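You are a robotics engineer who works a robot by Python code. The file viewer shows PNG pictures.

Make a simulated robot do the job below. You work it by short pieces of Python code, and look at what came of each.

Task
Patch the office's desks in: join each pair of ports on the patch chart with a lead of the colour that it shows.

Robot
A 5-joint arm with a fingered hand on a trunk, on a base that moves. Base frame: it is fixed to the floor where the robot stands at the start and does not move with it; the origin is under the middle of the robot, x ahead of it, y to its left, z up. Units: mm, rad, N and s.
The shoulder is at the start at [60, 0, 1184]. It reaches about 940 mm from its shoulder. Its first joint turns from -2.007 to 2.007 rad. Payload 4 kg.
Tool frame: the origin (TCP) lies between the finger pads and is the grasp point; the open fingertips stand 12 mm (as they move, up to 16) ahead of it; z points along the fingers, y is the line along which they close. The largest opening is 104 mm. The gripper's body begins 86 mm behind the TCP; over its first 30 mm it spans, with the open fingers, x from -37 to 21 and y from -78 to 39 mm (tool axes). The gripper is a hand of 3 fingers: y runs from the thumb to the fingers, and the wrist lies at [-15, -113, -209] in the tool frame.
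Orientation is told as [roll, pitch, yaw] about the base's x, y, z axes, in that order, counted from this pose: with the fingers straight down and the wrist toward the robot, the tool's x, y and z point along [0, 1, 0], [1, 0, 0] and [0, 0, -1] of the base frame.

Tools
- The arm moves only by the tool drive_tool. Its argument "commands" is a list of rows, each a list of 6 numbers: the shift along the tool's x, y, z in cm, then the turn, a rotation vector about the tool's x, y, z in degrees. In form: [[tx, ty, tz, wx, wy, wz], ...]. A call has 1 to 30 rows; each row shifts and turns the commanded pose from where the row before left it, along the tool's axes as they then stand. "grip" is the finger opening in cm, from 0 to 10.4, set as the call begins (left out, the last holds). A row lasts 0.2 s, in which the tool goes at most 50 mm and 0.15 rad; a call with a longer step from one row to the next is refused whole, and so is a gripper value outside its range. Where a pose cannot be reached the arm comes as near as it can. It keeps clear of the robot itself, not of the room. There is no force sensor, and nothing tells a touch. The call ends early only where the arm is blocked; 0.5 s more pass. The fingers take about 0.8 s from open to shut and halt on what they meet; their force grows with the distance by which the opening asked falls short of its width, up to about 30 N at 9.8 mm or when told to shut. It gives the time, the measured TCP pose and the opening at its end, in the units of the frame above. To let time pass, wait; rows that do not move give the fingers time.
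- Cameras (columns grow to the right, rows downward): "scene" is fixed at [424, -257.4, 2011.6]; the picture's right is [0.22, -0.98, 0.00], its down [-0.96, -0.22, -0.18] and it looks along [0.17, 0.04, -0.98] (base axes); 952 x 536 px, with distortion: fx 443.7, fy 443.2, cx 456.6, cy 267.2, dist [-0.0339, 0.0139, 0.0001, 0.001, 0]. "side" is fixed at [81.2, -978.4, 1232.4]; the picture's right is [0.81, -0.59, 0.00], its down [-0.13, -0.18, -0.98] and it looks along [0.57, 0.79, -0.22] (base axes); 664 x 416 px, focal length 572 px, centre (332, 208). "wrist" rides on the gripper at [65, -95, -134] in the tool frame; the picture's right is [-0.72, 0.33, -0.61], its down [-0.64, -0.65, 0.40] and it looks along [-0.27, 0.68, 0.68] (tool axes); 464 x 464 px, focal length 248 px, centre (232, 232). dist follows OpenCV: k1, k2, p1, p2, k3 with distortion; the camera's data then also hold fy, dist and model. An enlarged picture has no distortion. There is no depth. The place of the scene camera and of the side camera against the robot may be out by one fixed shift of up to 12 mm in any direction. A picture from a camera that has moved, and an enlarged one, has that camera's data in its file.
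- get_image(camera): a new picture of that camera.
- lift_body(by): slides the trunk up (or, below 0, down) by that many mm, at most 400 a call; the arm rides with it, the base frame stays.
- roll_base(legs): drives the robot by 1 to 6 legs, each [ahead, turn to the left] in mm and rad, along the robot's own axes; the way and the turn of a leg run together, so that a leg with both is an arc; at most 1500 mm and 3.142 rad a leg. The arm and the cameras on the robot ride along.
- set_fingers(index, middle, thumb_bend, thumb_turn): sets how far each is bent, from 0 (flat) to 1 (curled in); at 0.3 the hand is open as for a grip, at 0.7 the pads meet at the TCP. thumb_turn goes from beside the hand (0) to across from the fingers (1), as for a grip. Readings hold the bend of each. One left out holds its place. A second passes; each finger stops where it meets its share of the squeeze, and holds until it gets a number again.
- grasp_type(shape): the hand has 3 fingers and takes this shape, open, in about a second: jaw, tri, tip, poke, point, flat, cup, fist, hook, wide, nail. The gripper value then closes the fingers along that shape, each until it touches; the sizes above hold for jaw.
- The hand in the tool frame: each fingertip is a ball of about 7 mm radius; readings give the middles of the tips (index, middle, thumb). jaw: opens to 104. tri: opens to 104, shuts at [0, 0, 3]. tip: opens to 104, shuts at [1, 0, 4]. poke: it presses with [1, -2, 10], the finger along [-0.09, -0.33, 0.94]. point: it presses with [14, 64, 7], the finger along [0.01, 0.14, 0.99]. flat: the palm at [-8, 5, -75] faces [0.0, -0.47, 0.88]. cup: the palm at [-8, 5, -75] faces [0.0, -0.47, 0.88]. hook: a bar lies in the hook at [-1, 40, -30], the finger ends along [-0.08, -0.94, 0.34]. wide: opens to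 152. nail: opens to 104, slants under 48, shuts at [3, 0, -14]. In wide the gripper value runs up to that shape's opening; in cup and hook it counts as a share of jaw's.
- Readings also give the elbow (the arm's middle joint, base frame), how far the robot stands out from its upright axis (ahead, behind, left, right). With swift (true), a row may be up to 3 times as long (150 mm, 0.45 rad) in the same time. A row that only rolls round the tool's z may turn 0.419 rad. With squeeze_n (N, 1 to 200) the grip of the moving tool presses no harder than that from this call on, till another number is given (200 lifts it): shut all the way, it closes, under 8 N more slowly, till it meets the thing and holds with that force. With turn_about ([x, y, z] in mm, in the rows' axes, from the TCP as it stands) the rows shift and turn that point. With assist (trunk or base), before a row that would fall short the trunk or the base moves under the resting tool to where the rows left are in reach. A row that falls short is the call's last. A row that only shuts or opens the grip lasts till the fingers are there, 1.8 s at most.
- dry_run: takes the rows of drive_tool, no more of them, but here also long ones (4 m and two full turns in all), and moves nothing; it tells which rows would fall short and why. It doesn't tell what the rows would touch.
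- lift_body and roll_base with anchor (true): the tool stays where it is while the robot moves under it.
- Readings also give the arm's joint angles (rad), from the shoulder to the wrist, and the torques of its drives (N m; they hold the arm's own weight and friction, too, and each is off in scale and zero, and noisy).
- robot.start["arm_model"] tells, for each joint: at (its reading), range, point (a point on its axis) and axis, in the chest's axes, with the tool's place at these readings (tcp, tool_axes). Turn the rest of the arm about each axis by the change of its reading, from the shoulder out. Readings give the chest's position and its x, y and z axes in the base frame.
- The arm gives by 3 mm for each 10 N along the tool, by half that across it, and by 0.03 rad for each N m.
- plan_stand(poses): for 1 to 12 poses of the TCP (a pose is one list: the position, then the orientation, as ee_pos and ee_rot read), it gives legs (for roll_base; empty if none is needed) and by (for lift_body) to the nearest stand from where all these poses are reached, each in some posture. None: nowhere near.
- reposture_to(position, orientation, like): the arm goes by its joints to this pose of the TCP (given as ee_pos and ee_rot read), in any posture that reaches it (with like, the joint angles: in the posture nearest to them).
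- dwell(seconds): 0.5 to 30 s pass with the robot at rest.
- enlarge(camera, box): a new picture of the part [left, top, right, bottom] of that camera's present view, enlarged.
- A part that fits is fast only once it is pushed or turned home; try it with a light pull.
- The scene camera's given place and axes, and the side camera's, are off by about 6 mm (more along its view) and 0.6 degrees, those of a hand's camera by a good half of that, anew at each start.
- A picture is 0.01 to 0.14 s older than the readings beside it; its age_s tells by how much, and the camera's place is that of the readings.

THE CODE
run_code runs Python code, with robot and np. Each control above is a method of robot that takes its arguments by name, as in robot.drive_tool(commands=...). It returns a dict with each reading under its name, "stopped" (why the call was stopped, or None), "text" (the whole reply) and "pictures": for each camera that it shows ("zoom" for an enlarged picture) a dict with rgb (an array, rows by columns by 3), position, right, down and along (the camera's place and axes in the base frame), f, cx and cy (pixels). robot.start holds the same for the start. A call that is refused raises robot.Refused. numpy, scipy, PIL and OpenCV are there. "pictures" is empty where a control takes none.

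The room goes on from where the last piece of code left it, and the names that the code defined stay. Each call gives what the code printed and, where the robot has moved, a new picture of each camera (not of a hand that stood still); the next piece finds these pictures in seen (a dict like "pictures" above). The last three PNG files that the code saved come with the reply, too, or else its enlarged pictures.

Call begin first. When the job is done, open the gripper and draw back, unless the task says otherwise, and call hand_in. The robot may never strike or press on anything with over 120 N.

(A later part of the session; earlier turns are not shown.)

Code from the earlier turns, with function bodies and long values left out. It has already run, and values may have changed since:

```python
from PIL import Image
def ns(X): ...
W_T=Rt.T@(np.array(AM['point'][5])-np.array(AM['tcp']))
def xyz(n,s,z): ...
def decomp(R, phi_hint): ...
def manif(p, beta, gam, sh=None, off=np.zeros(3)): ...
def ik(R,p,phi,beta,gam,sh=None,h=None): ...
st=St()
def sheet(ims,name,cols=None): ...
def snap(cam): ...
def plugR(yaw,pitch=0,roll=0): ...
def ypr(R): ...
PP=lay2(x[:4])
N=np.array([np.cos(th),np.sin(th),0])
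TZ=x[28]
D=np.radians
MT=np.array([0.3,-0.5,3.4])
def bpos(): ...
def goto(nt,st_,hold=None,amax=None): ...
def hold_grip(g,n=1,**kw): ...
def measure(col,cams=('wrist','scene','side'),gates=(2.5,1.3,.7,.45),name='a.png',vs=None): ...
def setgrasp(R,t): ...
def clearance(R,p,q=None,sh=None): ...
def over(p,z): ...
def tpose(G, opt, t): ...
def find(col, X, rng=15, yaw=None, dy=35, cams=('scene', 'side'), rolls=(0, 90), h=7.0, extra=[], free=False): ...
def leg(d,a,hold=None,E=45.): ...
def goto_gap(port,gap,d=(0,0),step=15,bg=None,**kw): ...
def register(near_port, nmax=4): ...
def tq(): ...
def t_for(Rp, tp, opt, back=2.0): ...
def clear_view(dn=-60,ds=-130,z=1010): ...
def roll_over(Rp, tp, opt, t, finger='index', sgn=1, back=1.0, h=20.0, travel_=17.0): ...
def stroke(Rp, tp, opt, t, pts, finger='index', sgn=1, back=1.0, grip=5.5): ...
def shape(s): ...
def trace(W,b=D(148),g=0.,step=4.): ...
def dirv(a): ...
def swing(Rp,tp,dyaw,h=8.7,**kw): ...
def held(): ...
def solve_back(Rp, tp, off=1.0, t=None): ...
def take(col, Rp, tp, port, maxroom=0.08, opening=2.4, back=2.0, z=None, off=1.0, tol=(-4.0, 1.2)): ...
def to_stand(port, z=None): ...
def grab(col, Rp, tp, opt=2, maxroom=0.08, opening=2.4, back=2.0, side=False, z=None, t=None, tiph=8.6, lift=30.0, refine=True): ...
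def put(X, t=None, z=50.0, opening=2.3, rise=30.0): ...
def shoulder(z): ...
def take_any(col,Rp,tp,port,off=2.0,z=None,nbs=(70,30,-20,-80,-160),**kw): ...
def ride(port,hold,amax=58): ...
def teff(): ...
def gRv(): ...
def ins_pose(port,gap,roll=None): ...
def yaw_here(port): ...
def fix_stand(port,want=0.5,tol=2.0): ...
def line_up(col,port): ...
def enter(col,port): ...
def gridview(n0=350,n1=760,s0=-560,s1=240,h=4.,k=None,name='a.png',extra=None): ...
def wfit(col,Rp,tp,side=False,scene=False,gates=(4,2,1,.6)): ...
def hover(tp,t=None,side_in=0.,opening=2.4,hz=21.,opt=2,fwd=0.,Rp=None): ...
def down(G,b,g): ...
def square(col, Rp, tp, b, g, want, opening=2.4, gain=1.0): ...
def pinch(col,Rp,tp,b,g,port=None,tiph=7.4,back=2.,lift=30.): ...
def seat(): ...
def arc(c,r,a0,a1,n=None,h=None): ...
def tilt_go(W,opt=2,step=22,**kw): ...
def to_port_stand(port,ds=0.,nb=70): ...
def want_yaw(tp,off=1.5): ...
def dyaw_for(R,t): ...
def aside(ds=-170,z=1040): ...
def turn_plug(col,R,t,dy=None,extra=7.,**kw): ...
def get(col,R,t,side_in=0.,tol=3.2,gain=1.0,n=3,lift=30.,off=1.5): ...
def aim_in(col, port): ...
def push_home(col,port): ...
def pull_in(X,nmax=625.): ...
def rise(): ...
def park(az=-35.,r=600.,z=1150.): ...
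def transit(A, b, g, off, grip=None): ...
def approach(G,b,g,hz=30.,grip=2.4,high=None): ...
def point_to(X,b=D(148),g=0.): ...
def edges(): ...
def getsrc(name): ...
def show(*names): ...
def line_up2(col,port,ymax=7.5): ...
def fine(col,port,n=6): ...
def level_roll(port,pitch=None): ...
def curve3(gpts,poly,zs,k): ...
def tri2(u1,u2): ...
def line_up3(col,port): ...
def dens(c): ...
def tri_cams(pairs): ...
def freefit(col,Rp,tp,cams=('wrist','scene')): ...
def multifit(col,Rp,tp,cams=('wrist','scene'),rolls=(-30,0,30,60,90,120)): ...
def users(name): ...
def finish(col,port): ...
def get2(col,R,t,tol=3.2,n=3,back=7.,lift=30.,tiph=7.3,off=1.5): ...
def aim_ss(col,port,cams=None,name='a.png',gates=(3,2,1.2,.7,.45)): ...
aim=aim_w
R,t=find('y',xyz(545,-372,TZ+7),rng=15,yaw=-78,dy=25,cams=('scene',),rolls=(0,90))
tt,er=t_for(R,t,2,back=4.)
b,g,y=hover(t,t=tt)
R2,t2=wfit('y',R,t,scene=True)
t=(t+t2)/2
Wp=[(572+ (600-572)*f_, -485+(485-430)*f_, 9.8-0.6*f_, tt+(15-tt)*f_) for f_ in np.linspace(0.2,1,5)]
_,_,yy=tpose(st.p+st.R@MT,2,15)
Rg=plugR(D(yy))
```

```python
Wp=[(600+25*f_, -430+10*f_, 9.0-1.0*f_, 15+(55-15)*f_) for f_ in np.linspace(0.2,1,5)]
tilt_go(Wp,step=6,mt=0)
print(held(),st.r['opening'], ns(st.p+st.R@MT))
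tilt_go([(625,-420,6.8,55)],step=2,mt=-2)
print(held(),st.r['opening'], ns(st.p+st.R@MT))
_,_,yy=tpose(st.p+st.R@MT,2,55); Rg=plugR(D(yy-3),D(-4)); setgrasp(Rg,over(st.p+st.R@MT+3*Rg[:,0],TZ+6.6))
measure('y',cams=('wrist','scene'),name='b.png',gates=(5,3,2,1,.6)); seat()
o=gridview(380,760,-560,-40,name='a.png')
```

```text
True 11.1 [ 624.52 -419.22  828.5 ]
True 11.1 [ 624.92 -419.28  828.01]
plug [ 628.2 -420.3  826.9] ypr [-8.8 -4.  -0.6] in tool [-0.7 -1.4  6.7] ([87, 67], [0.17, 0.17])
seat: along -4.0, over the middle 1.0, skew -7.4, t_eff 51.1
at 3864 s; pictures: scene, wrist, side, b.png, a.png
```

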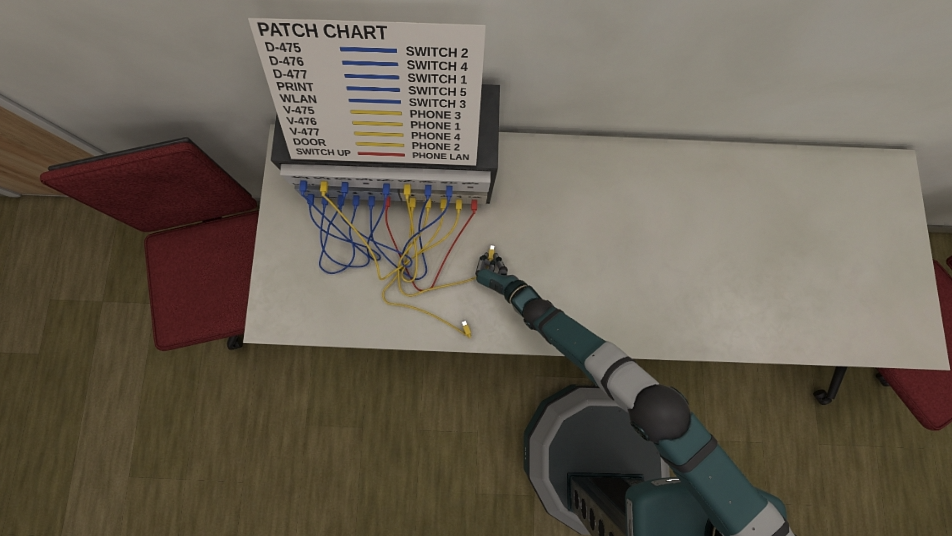

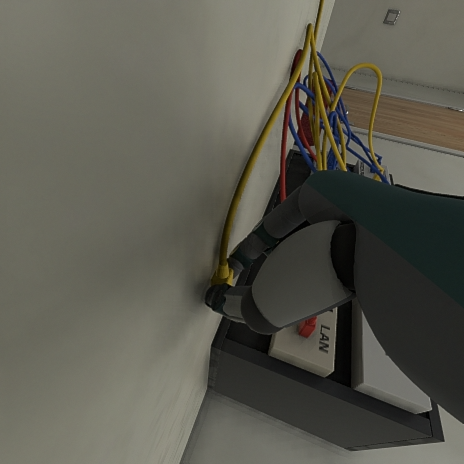

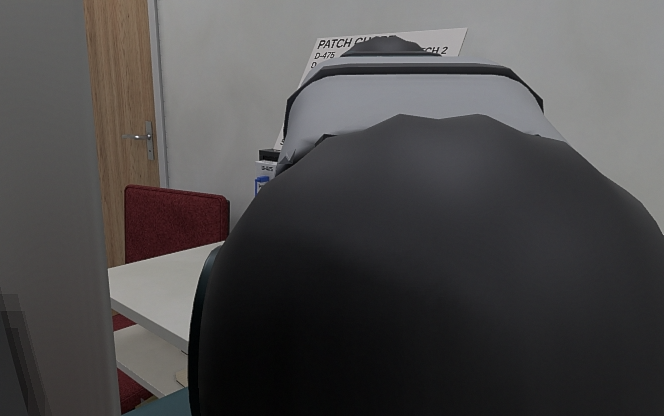

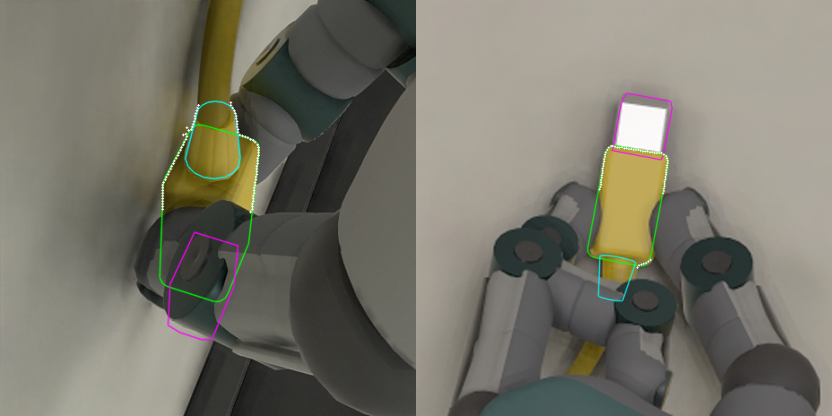

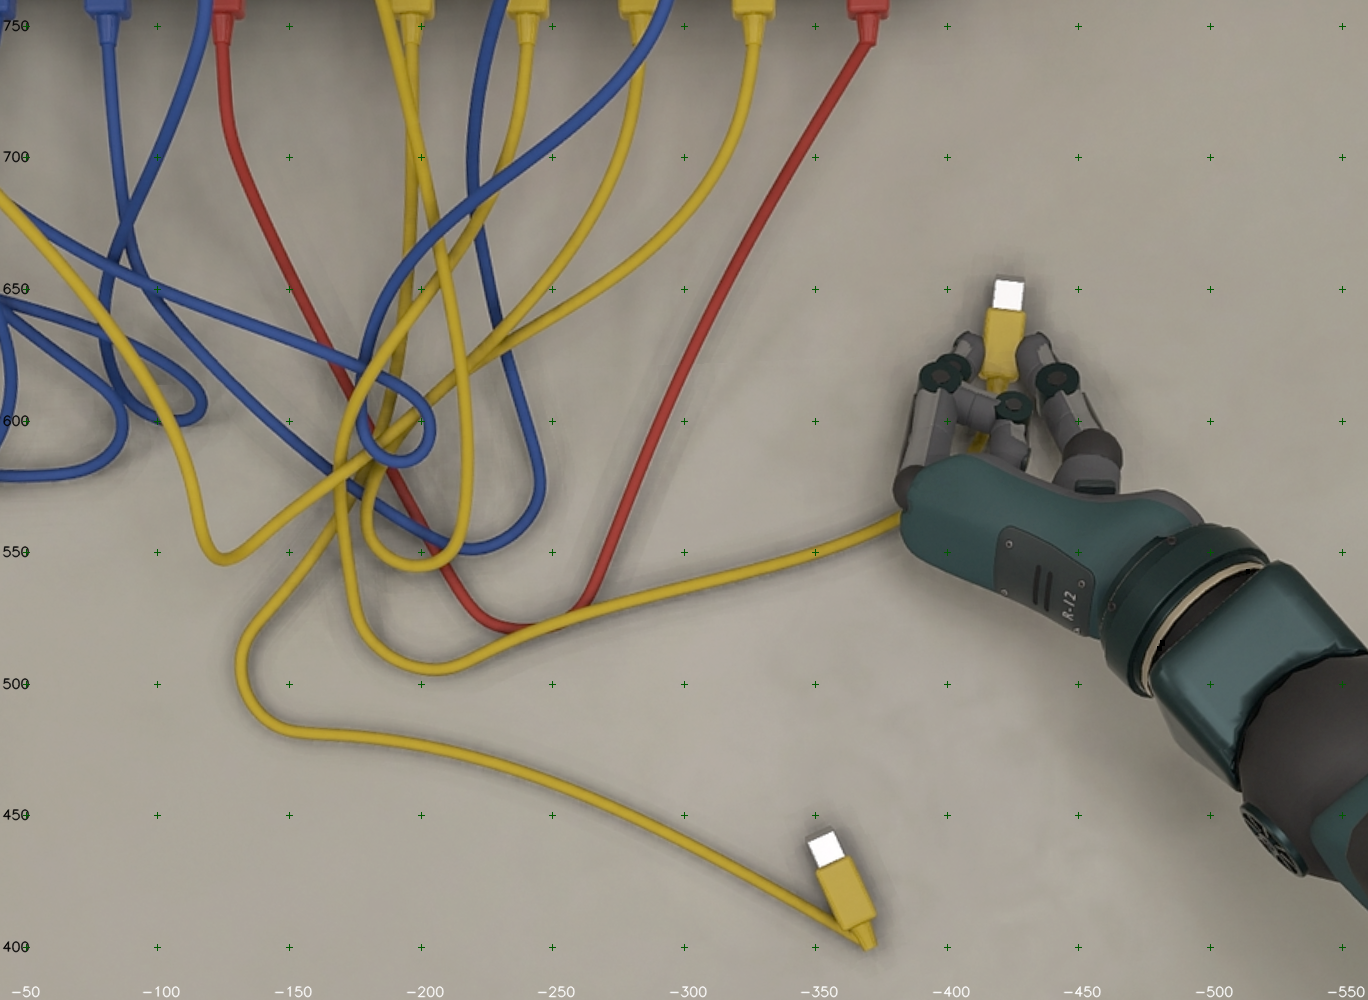

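```python
hold_grip(0,1,squeeze_n=20)
tilt_go([(622,-420,16,53),(590,-415,24,52)],step=8,mt=-2)
measure('y',cams=('wrist','scene'),name=None); seat()
for i in range(2):
    n0,s0,h0=bpos(); d=(74-n0)/(2-i)
    leg(d,0.0,None); print(np.round(bpos(),3), ns(st.p+st.R@MT))
    if i==0: tilt_go([(590,-415,24,52)],step=16)
print(held(),st.r['opening']); measure('y',cams=('wrist','scene'),name='a.png'); seat(); print(yaw_here('DOOR'))
```

```text
plug [ 593.4 -416.1  839.8] ypr [-8.9 -4.9 -0. ] in tool [ 1.3 -1.9  6.6] ([87, 63], [0.1, 0.12])
seat: along -2.5, over the middle 2.0, skew -8.0, t_eff 46.7
[  15.59 -912.42    0.01] [ 645.97 -413.62  840.75]
[  74.11 -911.61    0.01] [ 649.03 -414.84  842.87]
True 8.1
plug [ 652.7 -415.9  840.6] ypr [-7.  -7.  -1.2] in tool [-0.2 -1.7  7.6] ([89, 61], [0.14, 0.17])
seat: along -4.2, over the middle 1.7, skew -9.3, t_eff 44.9
(np.float64(-8.252255316098964), np.float64(624.1216653769127))
at 3871 s; pictures: scene, wrist, side, a.png
```

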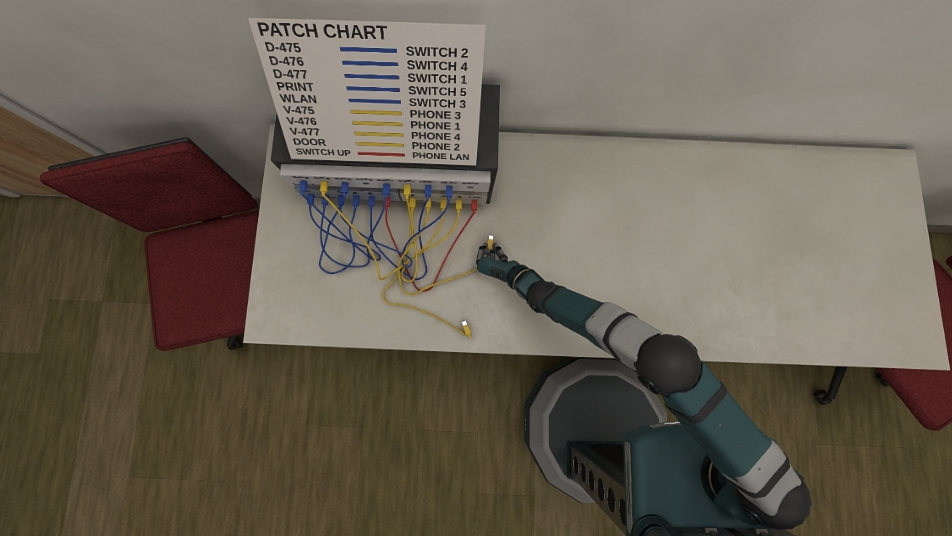

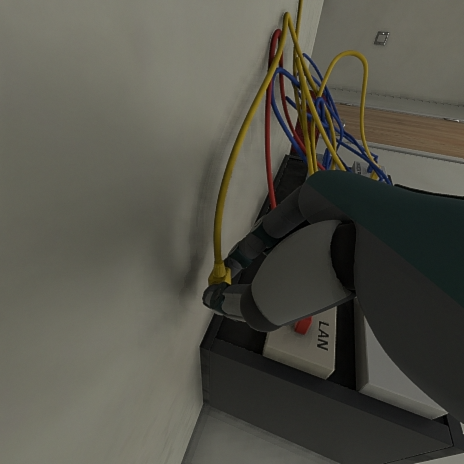

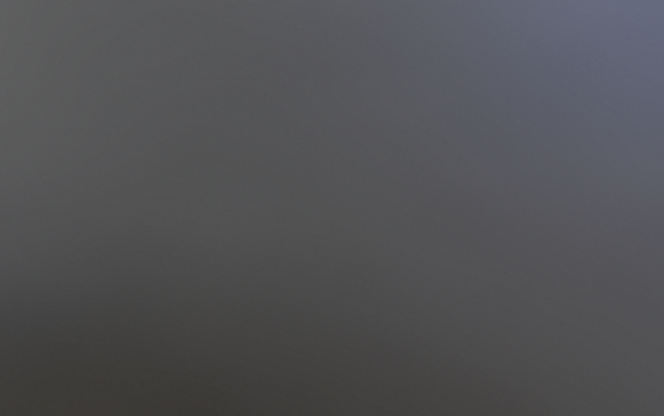

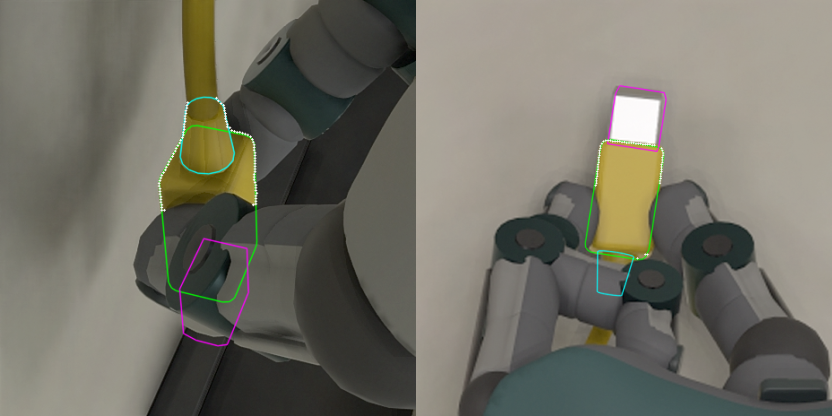

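```python
register_raw=register; st.xreg=None
def register(port,nmax=4):
    x=register_raw(port,nmax)
    if st.nreg>0: st.xreg=x
    elif st.xreg is not None: x=st.xreg; st.nreg=1; print(' (cached reg)')
    return x
for tt_ in (52,55,58,60,62,65):
    X=xyz(625,-410,TZ+8); b_,g_,y_=tpose(X,2,tt_); Rm,pm,_=manif(X,b_,g_,off=MT)
    v=pm+Rm@W_T-st.sh; phi,bb,gg=decomp(Rm,np.arctan2(v[1],v[0]))
    print(tt_,round(y_,1),np.round(clearance(Rm,pm,ik(Rm,pm,phi,bb,gg)[0]),1),'cam h %.0f'%((pm+Rm@np.array([65,-95,-134]))[2]-TZ))
for nm in ('goto_gap','ins_bg','level_roll'): show(nm)
```

```text
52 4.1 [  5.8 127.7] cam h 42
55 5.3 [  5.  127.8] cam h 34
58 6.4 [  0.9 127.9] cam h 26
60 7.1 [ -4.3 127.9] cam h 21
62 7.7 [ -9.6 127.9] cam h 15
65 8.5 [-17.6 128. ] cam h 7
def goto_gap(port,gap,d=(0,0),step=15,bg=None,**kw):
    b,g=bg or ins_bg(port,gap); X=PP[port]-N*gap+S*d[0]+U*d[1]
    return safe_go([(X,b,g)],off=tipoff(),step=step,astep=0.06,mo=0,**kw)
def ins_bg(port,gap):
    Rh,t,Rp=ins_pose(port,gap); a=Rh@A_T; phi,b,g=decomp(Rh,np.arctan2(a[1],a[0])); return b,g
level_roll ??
at 3871 s; pictures: none, as the robot has not moved
```

```python
tilt_go([(628,-408,13,57)],step=8,mt=-2)
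tilt_go([(628,-408,7.0,57)],step=2,mt=-2)
_,_,yy=tpose(st.p+st.R@MT,2,57); Rg=plugR(D(yy-8),D(-3)); setgrasp(Rg,over(st.p+st.R@MT+4*Rg[:,0],TZ+6.5))
measure('y',cams=('wrist','scene'),name=None,gates=(4,2,1,.6)); seat()
tilt_go([(628,-400,40,54),(630,-375,120,53),(650,-355,195,53)],step=28,mt=-2)
print(held(),st.r['opening']); measure('y',cams=('wrist','scene'),name='a.png',gates=(5,3,2,1,.6)); seat(); print(yaw_here('DOOR'))
Image.fromarray(snap('wrist')['rgb']).resize((928,928)).save('b.png')
```

```text
plug [ 632.  -409.   827.5] ypr [-2.  -4.  -0.7] in tool [-1.2 -2.1  7.1] ([85, 66], [0.15, 0.17])
seat: along -3.9, over the middle 0.7, skew -7.8, t_eff 53.1
True 8.4
plug [ 655.3 -356.  1011.5] ypr [ -4.6 -11.5  -0.7] in tool [-1.2 -1.8  7.2] ([90, 70], [0.21, 0.27])
seat: along -4.1, over the middle 0.7, skew -10.0, t_eff 40.9
(np.float64(-9.08865003476587), np.float64(623.3732000712022))
at 3877 s; pictures: scene, wrist, side, a.png, b.png
```

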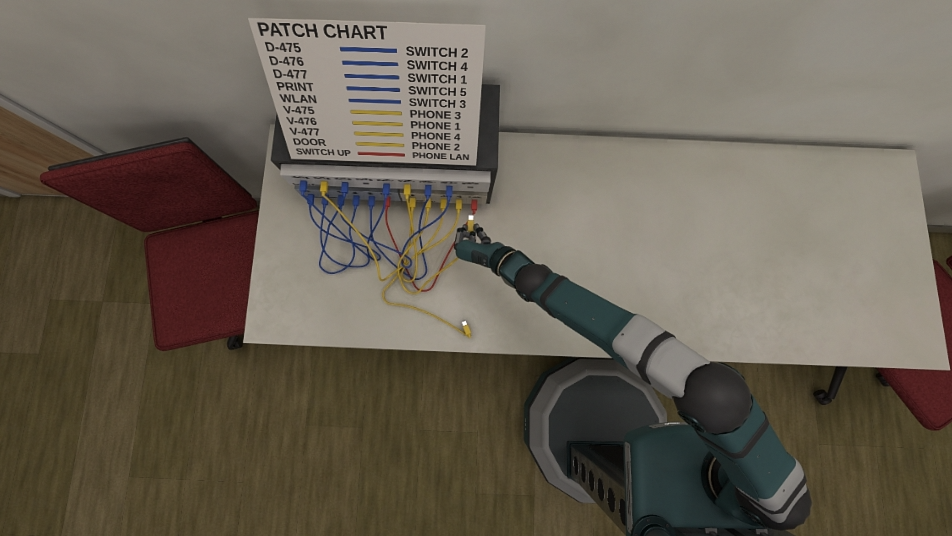

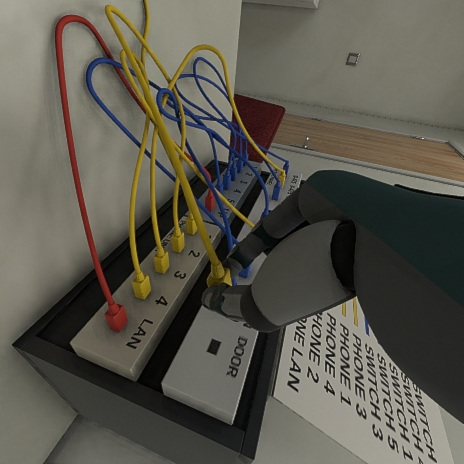

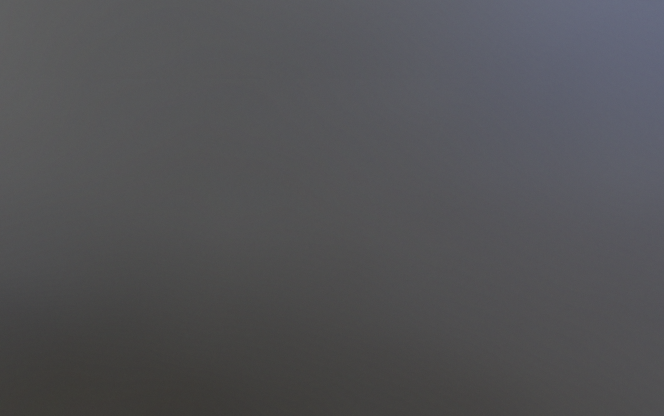

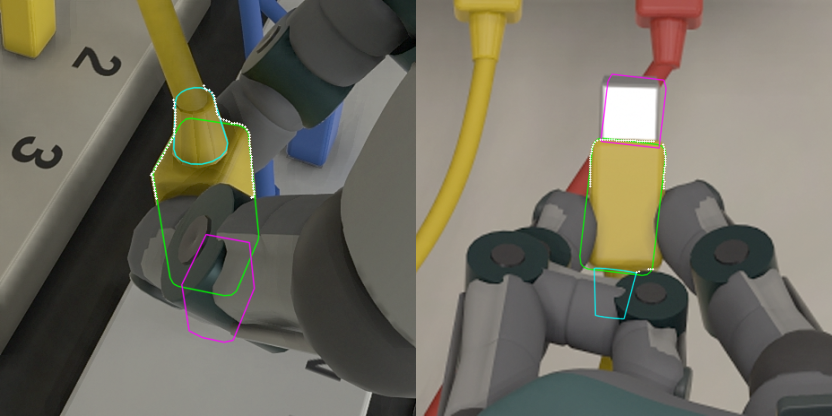

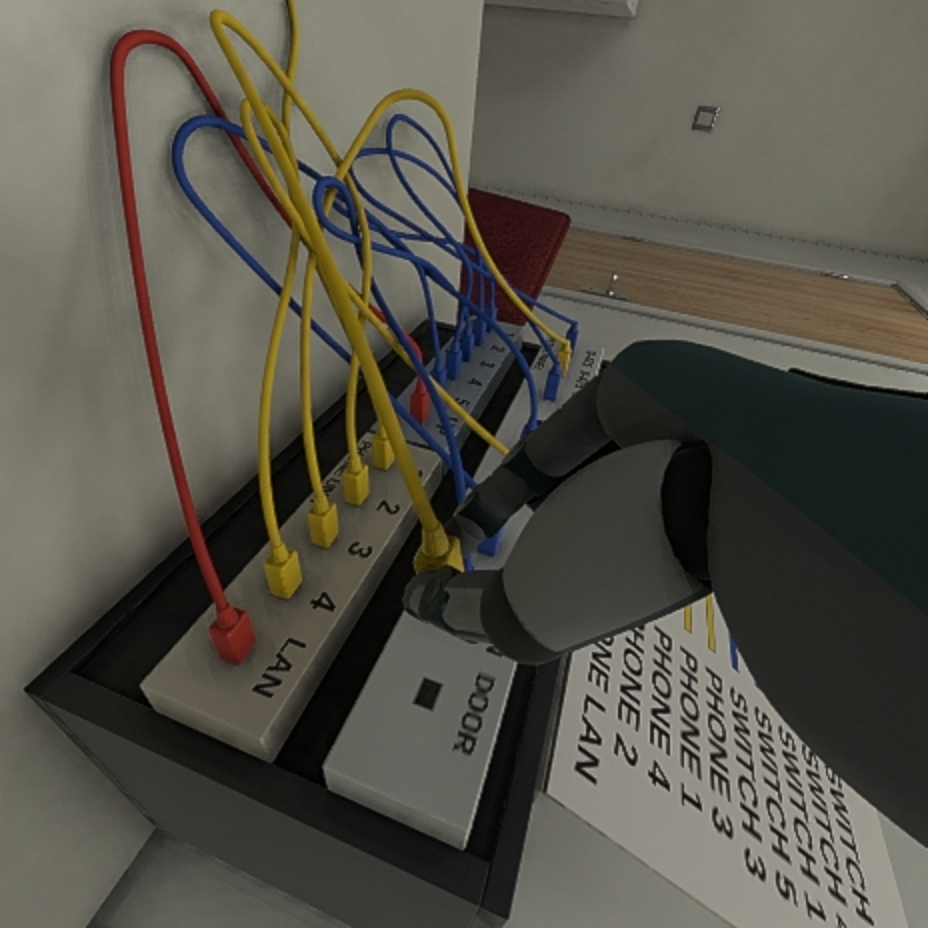

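```python
P=PP['DOOR']; bg_=tpose(P-N*30,2,52)[:2]
goto_gap('DOOR',30,step=16,bg=bg_); e,a=aim('y','DOOR',name=None); print(np.round(st.xreg,4))
goto_gap('DOOR',13,step=10,bg=bg_); e,a=aim('y','DOOR',name='a.png'); print(np.round(st.xreg,4)); seat()
```

```text
tip [-29.93   1.04   3.65] ypr [ -1.8 -18.6  -2.5] reg 1 ([85, 73], [0.18, 0.1])
[-0.    0.   -0.    0.45 -0.62 -0.09]
 (cached reg)
tip [-13.15   0.13   1.16] ypr [ -3.5 -19.4  -1.9] reg 1 ([86, 75], [0.18, 0.09])
[-0.    0.   -0.    0.45 -0.62 -0.09]
seat: along -4.8, over the middle 1.9, skew -5.6, t_eff 32.2
at 3883 s; pictures: scene, wrist, side, a.png
```

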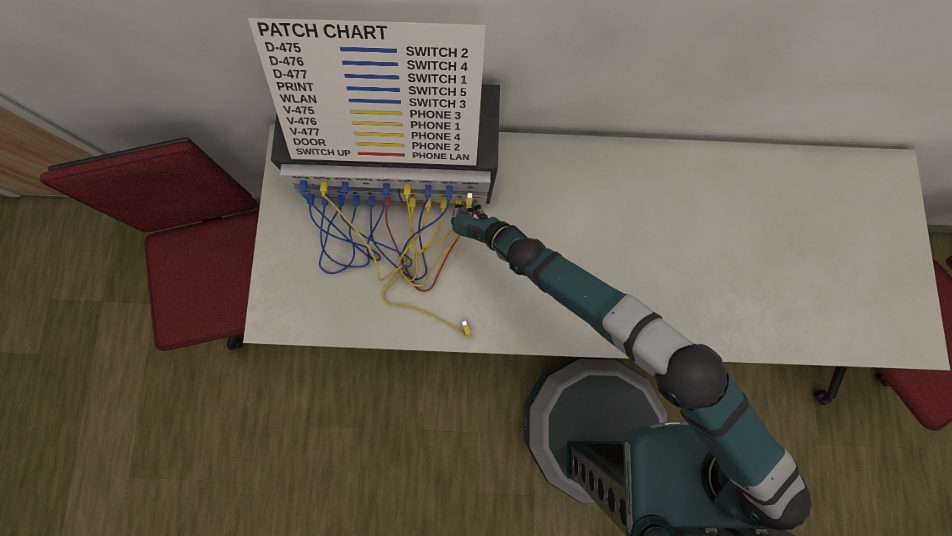

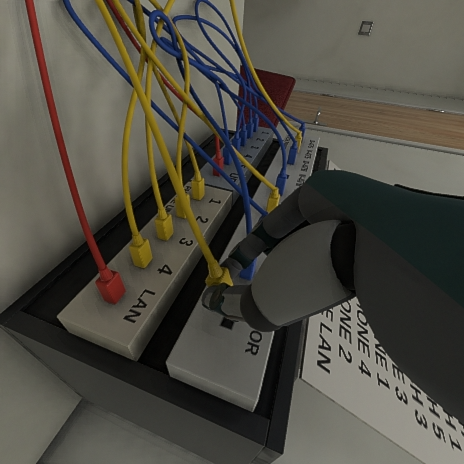

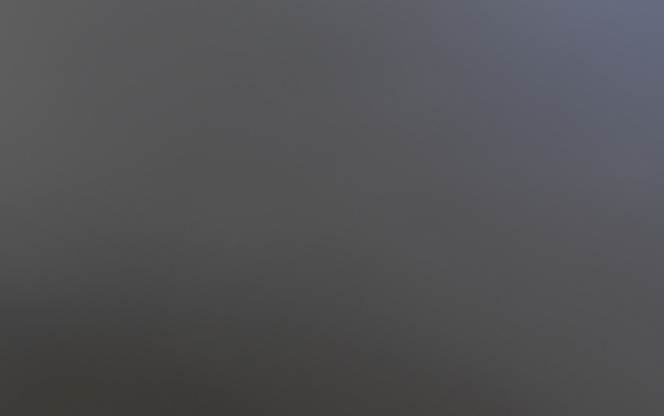

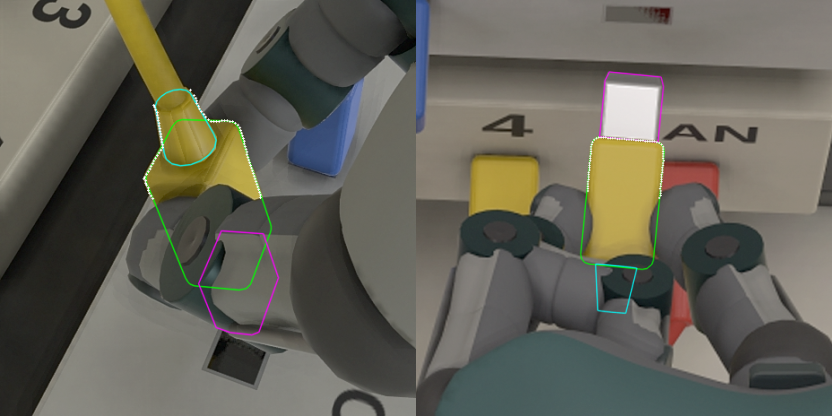

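```python
goto_gap('DOOR',7,step=6,bg=tpose(P-N*30,2,49)[:2])
fine('y','DOOR'); print(st.a)
enter('y','DOOR'); sheet(st.i0+st.ims,'a.png',2)
```

```text
(cached reg)
tip [-6.82  0.26 -1.58] ypr [ -6.2 -17.2  -0.6] reg 1 ([87, 73], [0.17, 0.12])
 (cached reg)
tip [-4.93  0.19  0.14] ypr [ -4.  -15.7  -1.5] reg 1 ([84, 71], [0.17, 0.09])
 (cached reg)
tip [-2.73  0.01  1.51] ypr [ -6.4 -17.3  -0.3] reg 1 ([86, 77], [0.14, 0.14])
 (cached reg)
tip [-1.75  0.94  2.36] ypr [ -6.  -17.9  -0.5] reg 1 ([88, 72], [0.13, 0.1])
 (cached reg)
tip [-1.07  0.83  0.4 ] ypr [ -4.1 -17.8  -1.8] reg 1 ([79, 67], [0.21, 0.09])
 (cached reg)
tip [-3.19 -0.95  2.95] ypr [ -7.6 -21.9   0.7] reg 1 ([90, 72], [0.17, 0.16])
 (cached reg)
tip [-2.08  0.35  0.01] ypr [ -5.1 -21.2  -0.9] reg 1 ([92, 68], [0.17, 0.06])
Traceback (most recent call last):
  File "code328", line 2, in <module>
    fine('y','DOOR'); print(st.a)
    ~~~~^^^^^^^^^^^^
  File "code197", line 8, in fine
    else: sheet(st.ims,'a.png'); raise RuntimeError('not lined up')
                                 ^^^^^^^^^^^^^^^^^^^^^^^^^^^^^^^^^^
RuntimeError: not lined up
at 3890 s; pictures: scene, wrist, side, a.png
```

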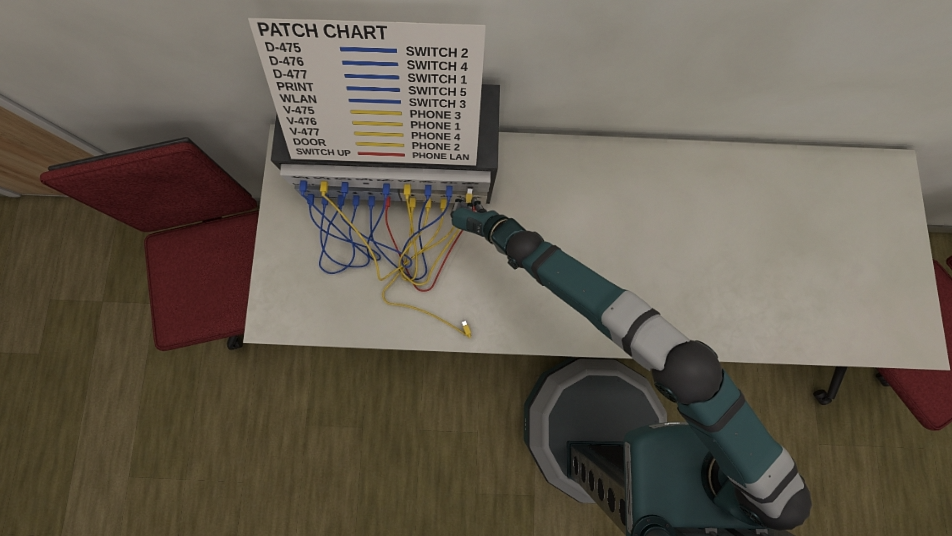

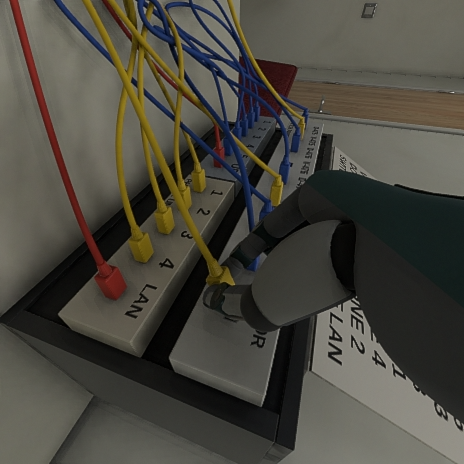

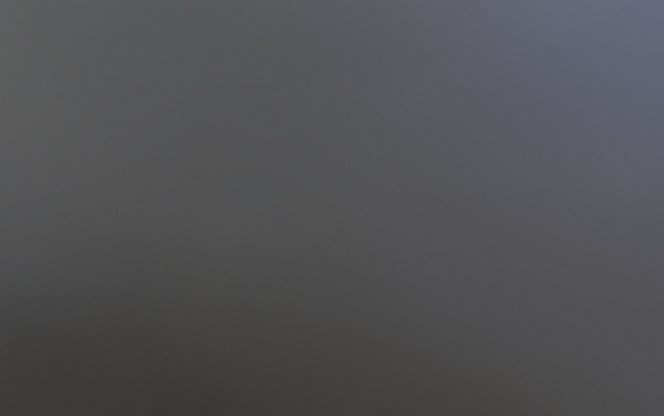

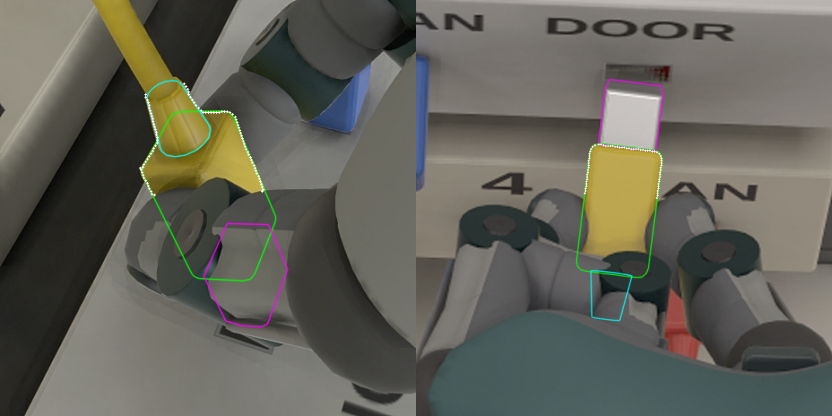

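```python
e,a=aim('y','DOOR',name=None); st.e=e; st.a=a; st.i0=st.ims; st.q0=tq()[0]
assert abs(e[1])<1.5 and abs(e[2])<2
enter('y','DOOR'); sheet(st.i0+st.ims,'a.png',2)
```

```text
(cached reg)
tip [-2.01  0.66 -0.14] ypr [ -4.6 -20.9  -1.1] reg 1 ([88, 69], [0.16, 0.06])
 (cached reg)
tip [ 2.14 -0.16  0.23] ypr [ -6.3 -20.7  -0.8] reg 1 ([98, 65], [0.17, 0.07])
 (cached reg)
tip [ 4.29 -0.19 -0.28] ypr [-5.4 -4.3 -1. ] reg 1 ([87, 65], [0.14, 0.12])
 J1 2.8
at 3893 s; pictures: scene, wrist, side, a.png
```

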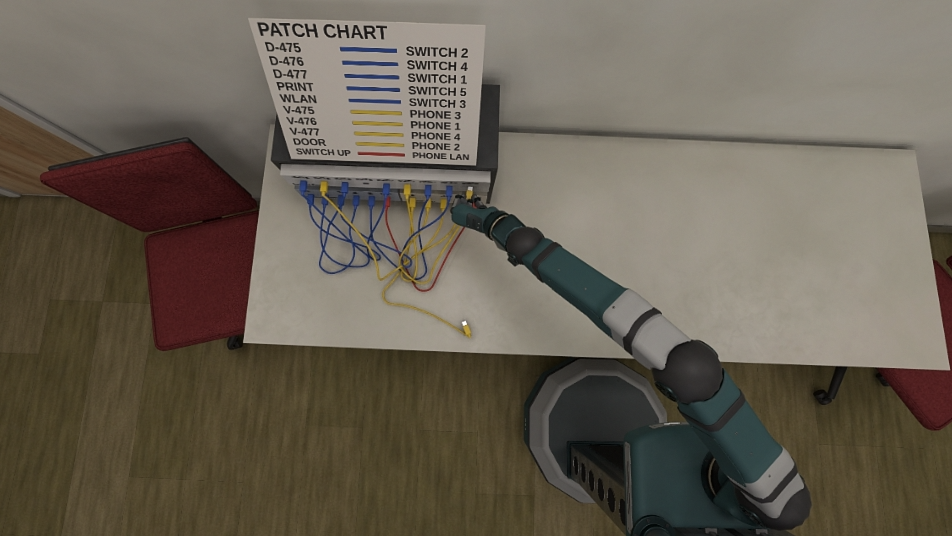

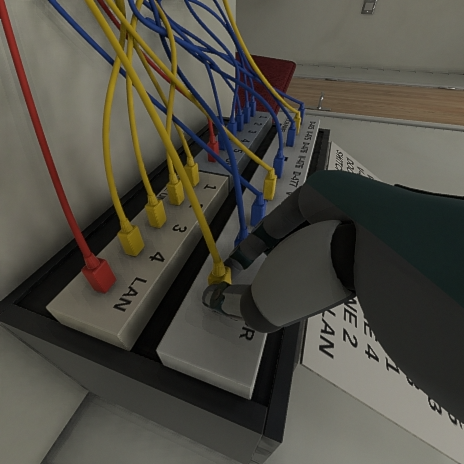

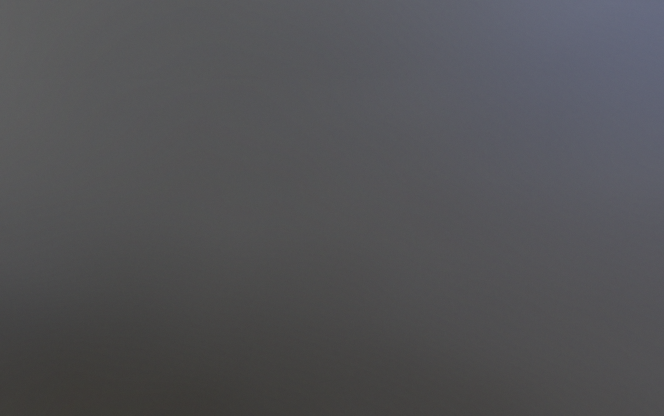

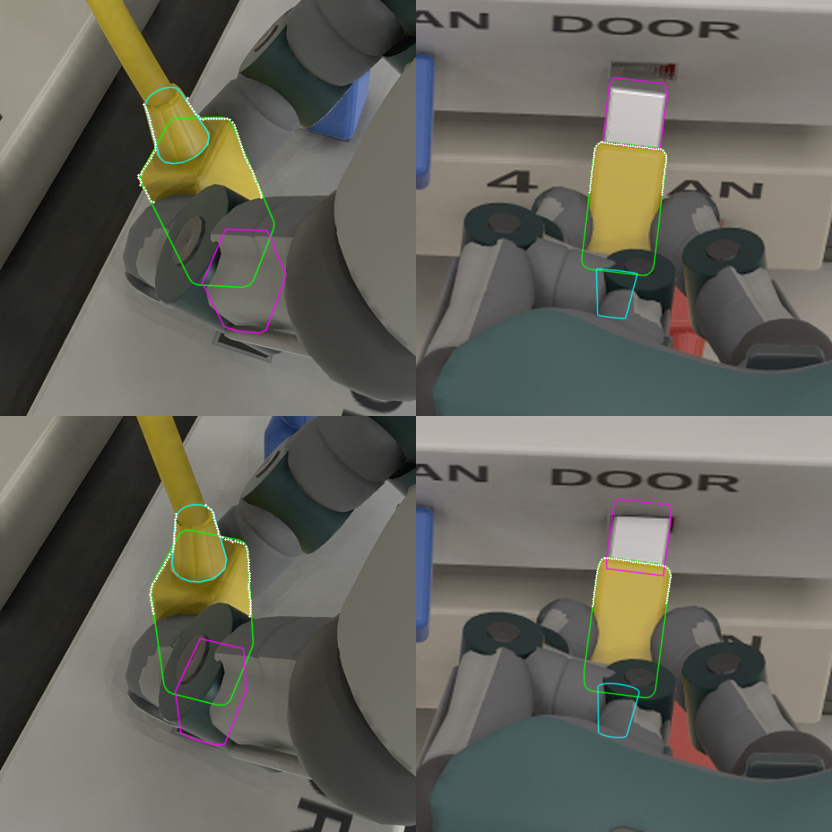

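```python
push_home('y','DOOR')
```

```text
(cached reg)
tip [ 6.1   0.12 -0.52] ypr [-2.3 -0.6 -2.7] reg 1 ([89, 61], [0.14, 0.1])
 J1 4.4 edge -7.6
 (cached reg)
tip [ 7.41 -0.01  0.23] ypr [-1.6 -0.5 -2.6] reg 1 ([90, 57], [0.11, 0.08])
 J1 7.5 edge -6.0
 (cached reg)
tip [13.1   0.4   0.69] ypr [ 0.2  0.5 -2.8] reg 1 ([91, 54], [0.15, 0.1])
 J1 7.9 edge -0.0
 pull J1 -0.6 edge -0.3
DOOR edge after release -0.1
at 3905 s; pictures: scene, wrist, side, a.png
```

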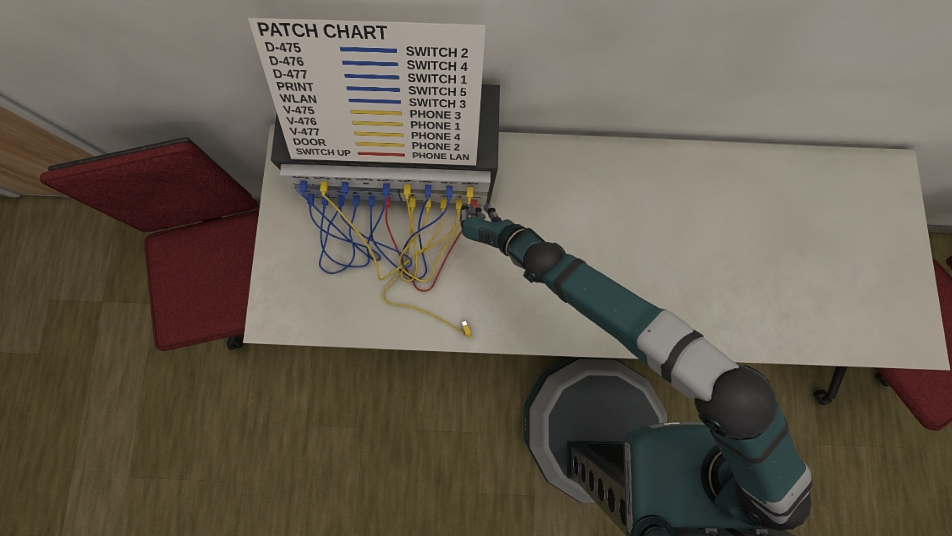

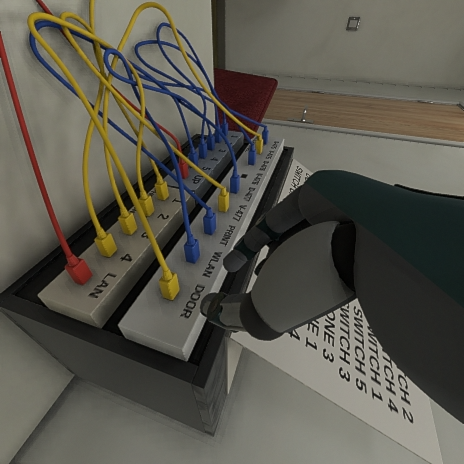

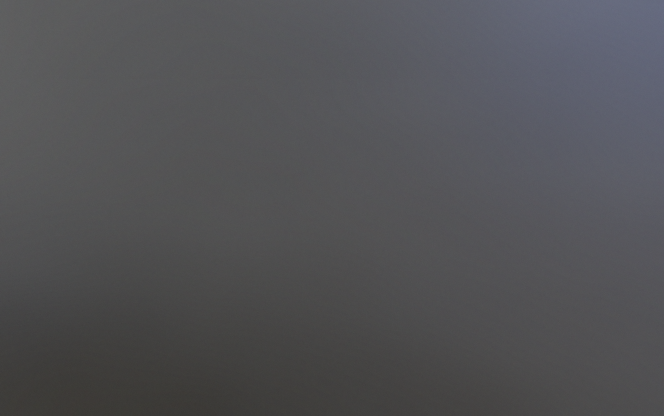

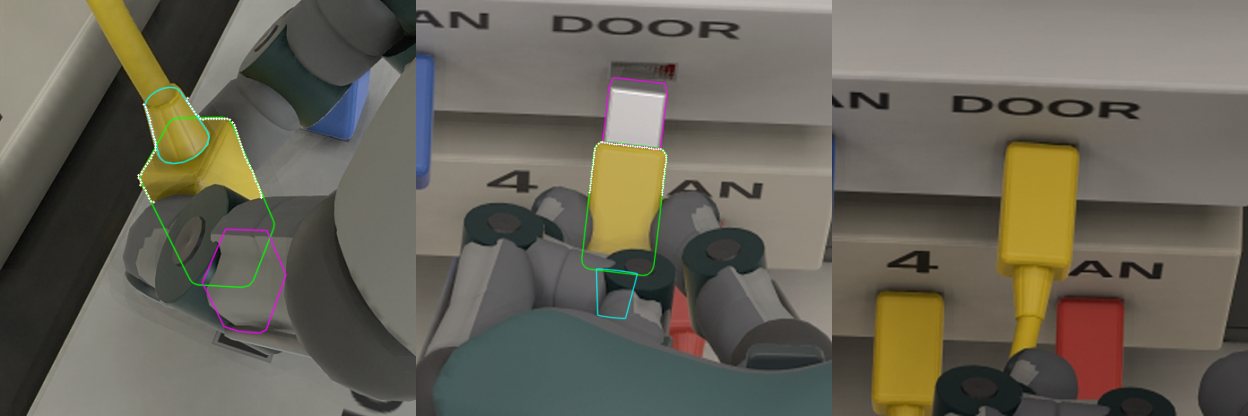

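```python
st.xreg=None
park(0,600,1120); edges()
shoulder(1200); goto(-40,-660); print(np.round(bpos(),2), ns(st.sh))
R,t=find('y',xyz(420,-362,TZ+7),rng=15,yaw=25,dy=25,cams=('scene',),rolls=(0,90))
print('want',want_yaw(t), dyaw_for(R,t)[0]); sheet(st.fims,'b.png')
o=gridview(350,760,-480,120,name='a.png')
```

```text
{'D475': -0.0, 'V475': 0.1, 'D476': -0.3, 'D477': -0.2, 'V477': 0.1, 'PRINT': -0.0, 'WLAN': -0.0, 'DOOR': -0.1, 'S1': 0.1, 'S2': -12.9, 'S3': -0.1, 'S4': -0.0, 'S5': -0.0, 'UP': -0.4, 'P1': 0.1, 'P2': -9.4, 'P3': 0.1, 'P4': -0.0, 'LAN': 0.1}
[ -39.07 -658.55   -0.07] [  20.79 -662.56 1192.1 ]
found y [ 420.18 -361.53  825.91] ypr [24.2   4.26  0.85] det 0.90 n [135] score 122
want -2.051901209070148 -27.346290851188048
at 3923 s; pictures: scene, wrist, side, b.png, a.png
```

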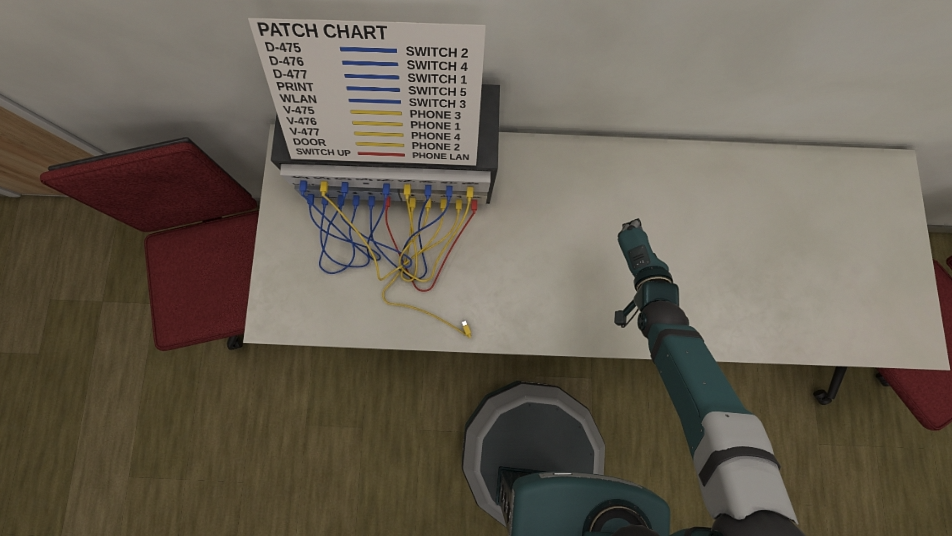

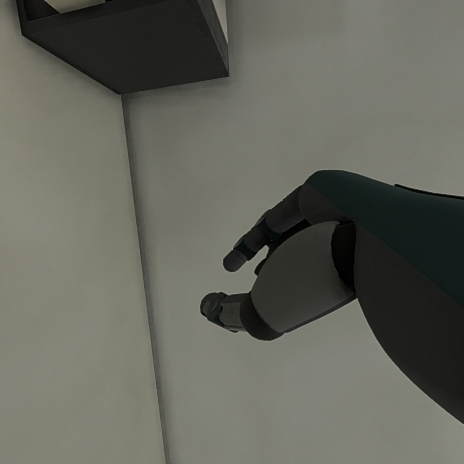

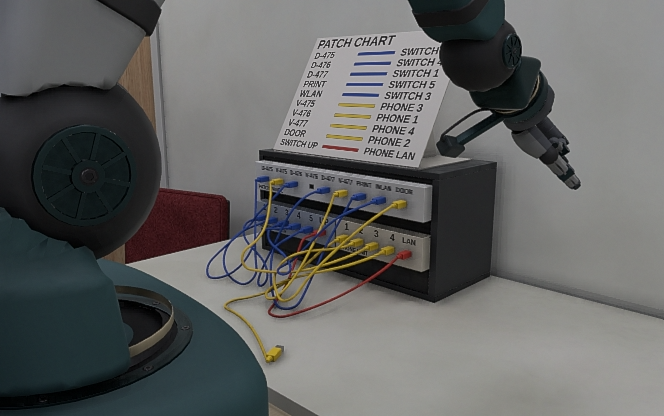

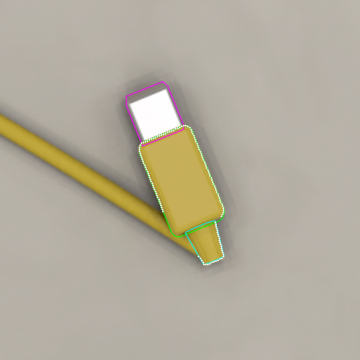

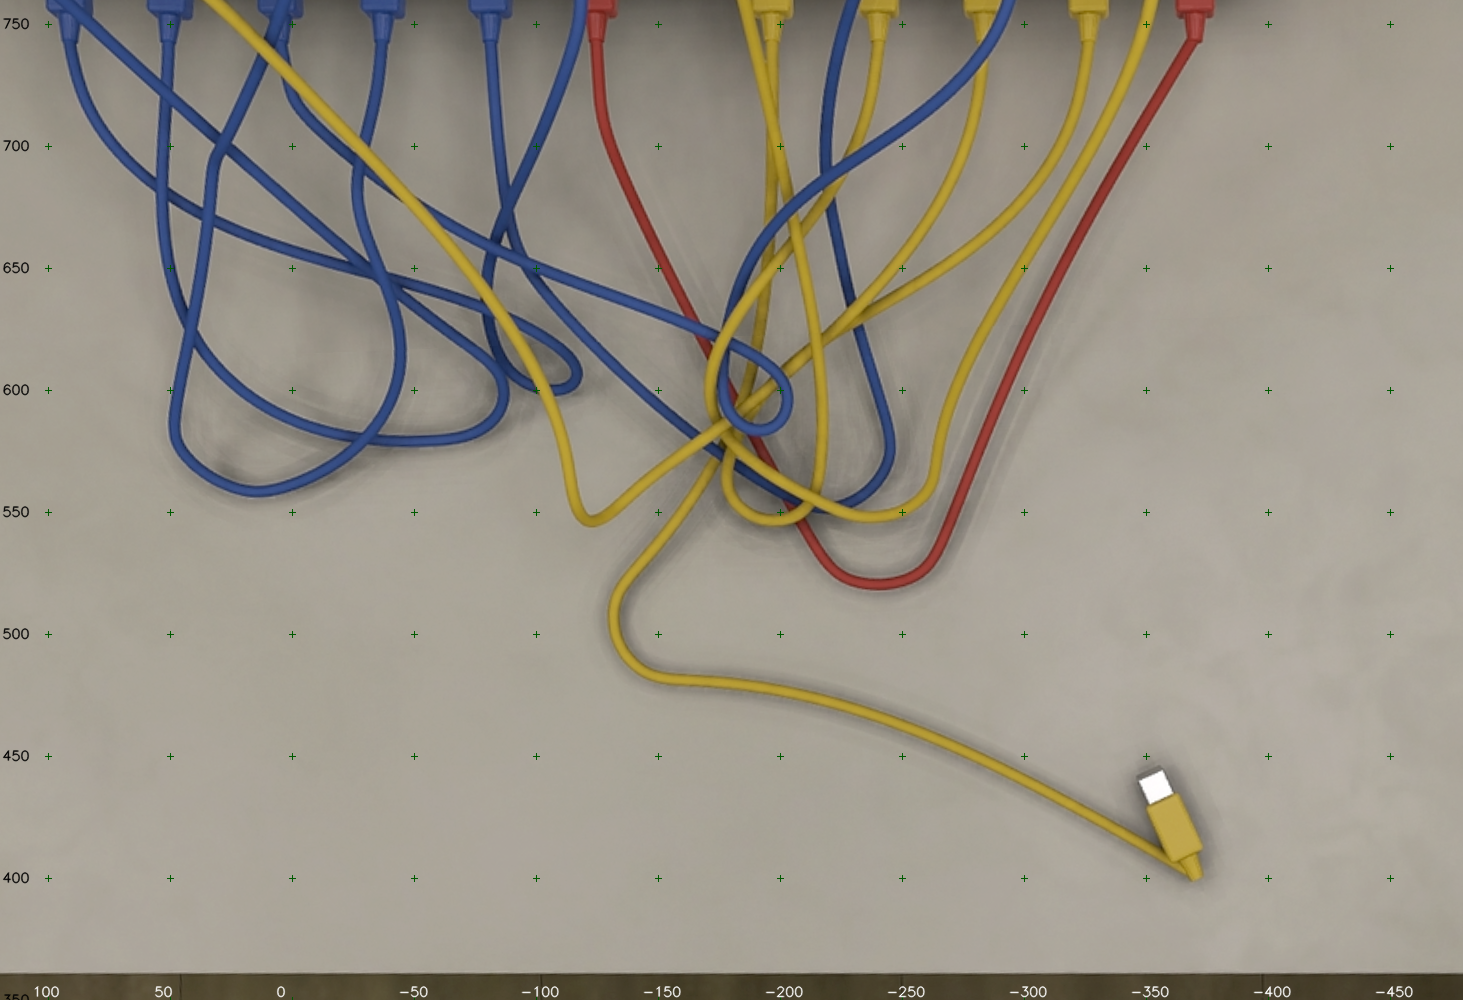

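```python
y0=ypr(R)[0]; B=over(t-22*dirv(D(y0)),TZ+8.7); print(ns(B))
Wt=[B+r_*dirv(D(a_)) for r_,a_ in ((50,y0+19.5),(45,y0+9),(40,y0-3),(36,y0-16),(33.5,y0-26),(33.5,y0-30),(34.5,y0-25))]
trace(Wt,step=4.); aside()
R,t=find('y',B+22*dirv(D(-30)),rng=20,yaw=-25,dy=45,cams=('scene','side'),rolls=(0,90)); sheet(st.fims,'b.png')
print(t_for(R,t,2,back=5.))
o=gridview(350,600,-480,-80,name='a.png')
```

```text
[ 400.11 -370.55  828.61]
down err [ 0.12  1.21 -0.79]
found y [ 418.63 -380.73  825.73] ypr [-34.19  -0.04   0.51] det 0.91 n [133, 257] score 366
(np.float64(16.0), np.float64(0.2669021054444693))
at 3942 s; pictures: scene, wrist, side, b.png, a.png
```

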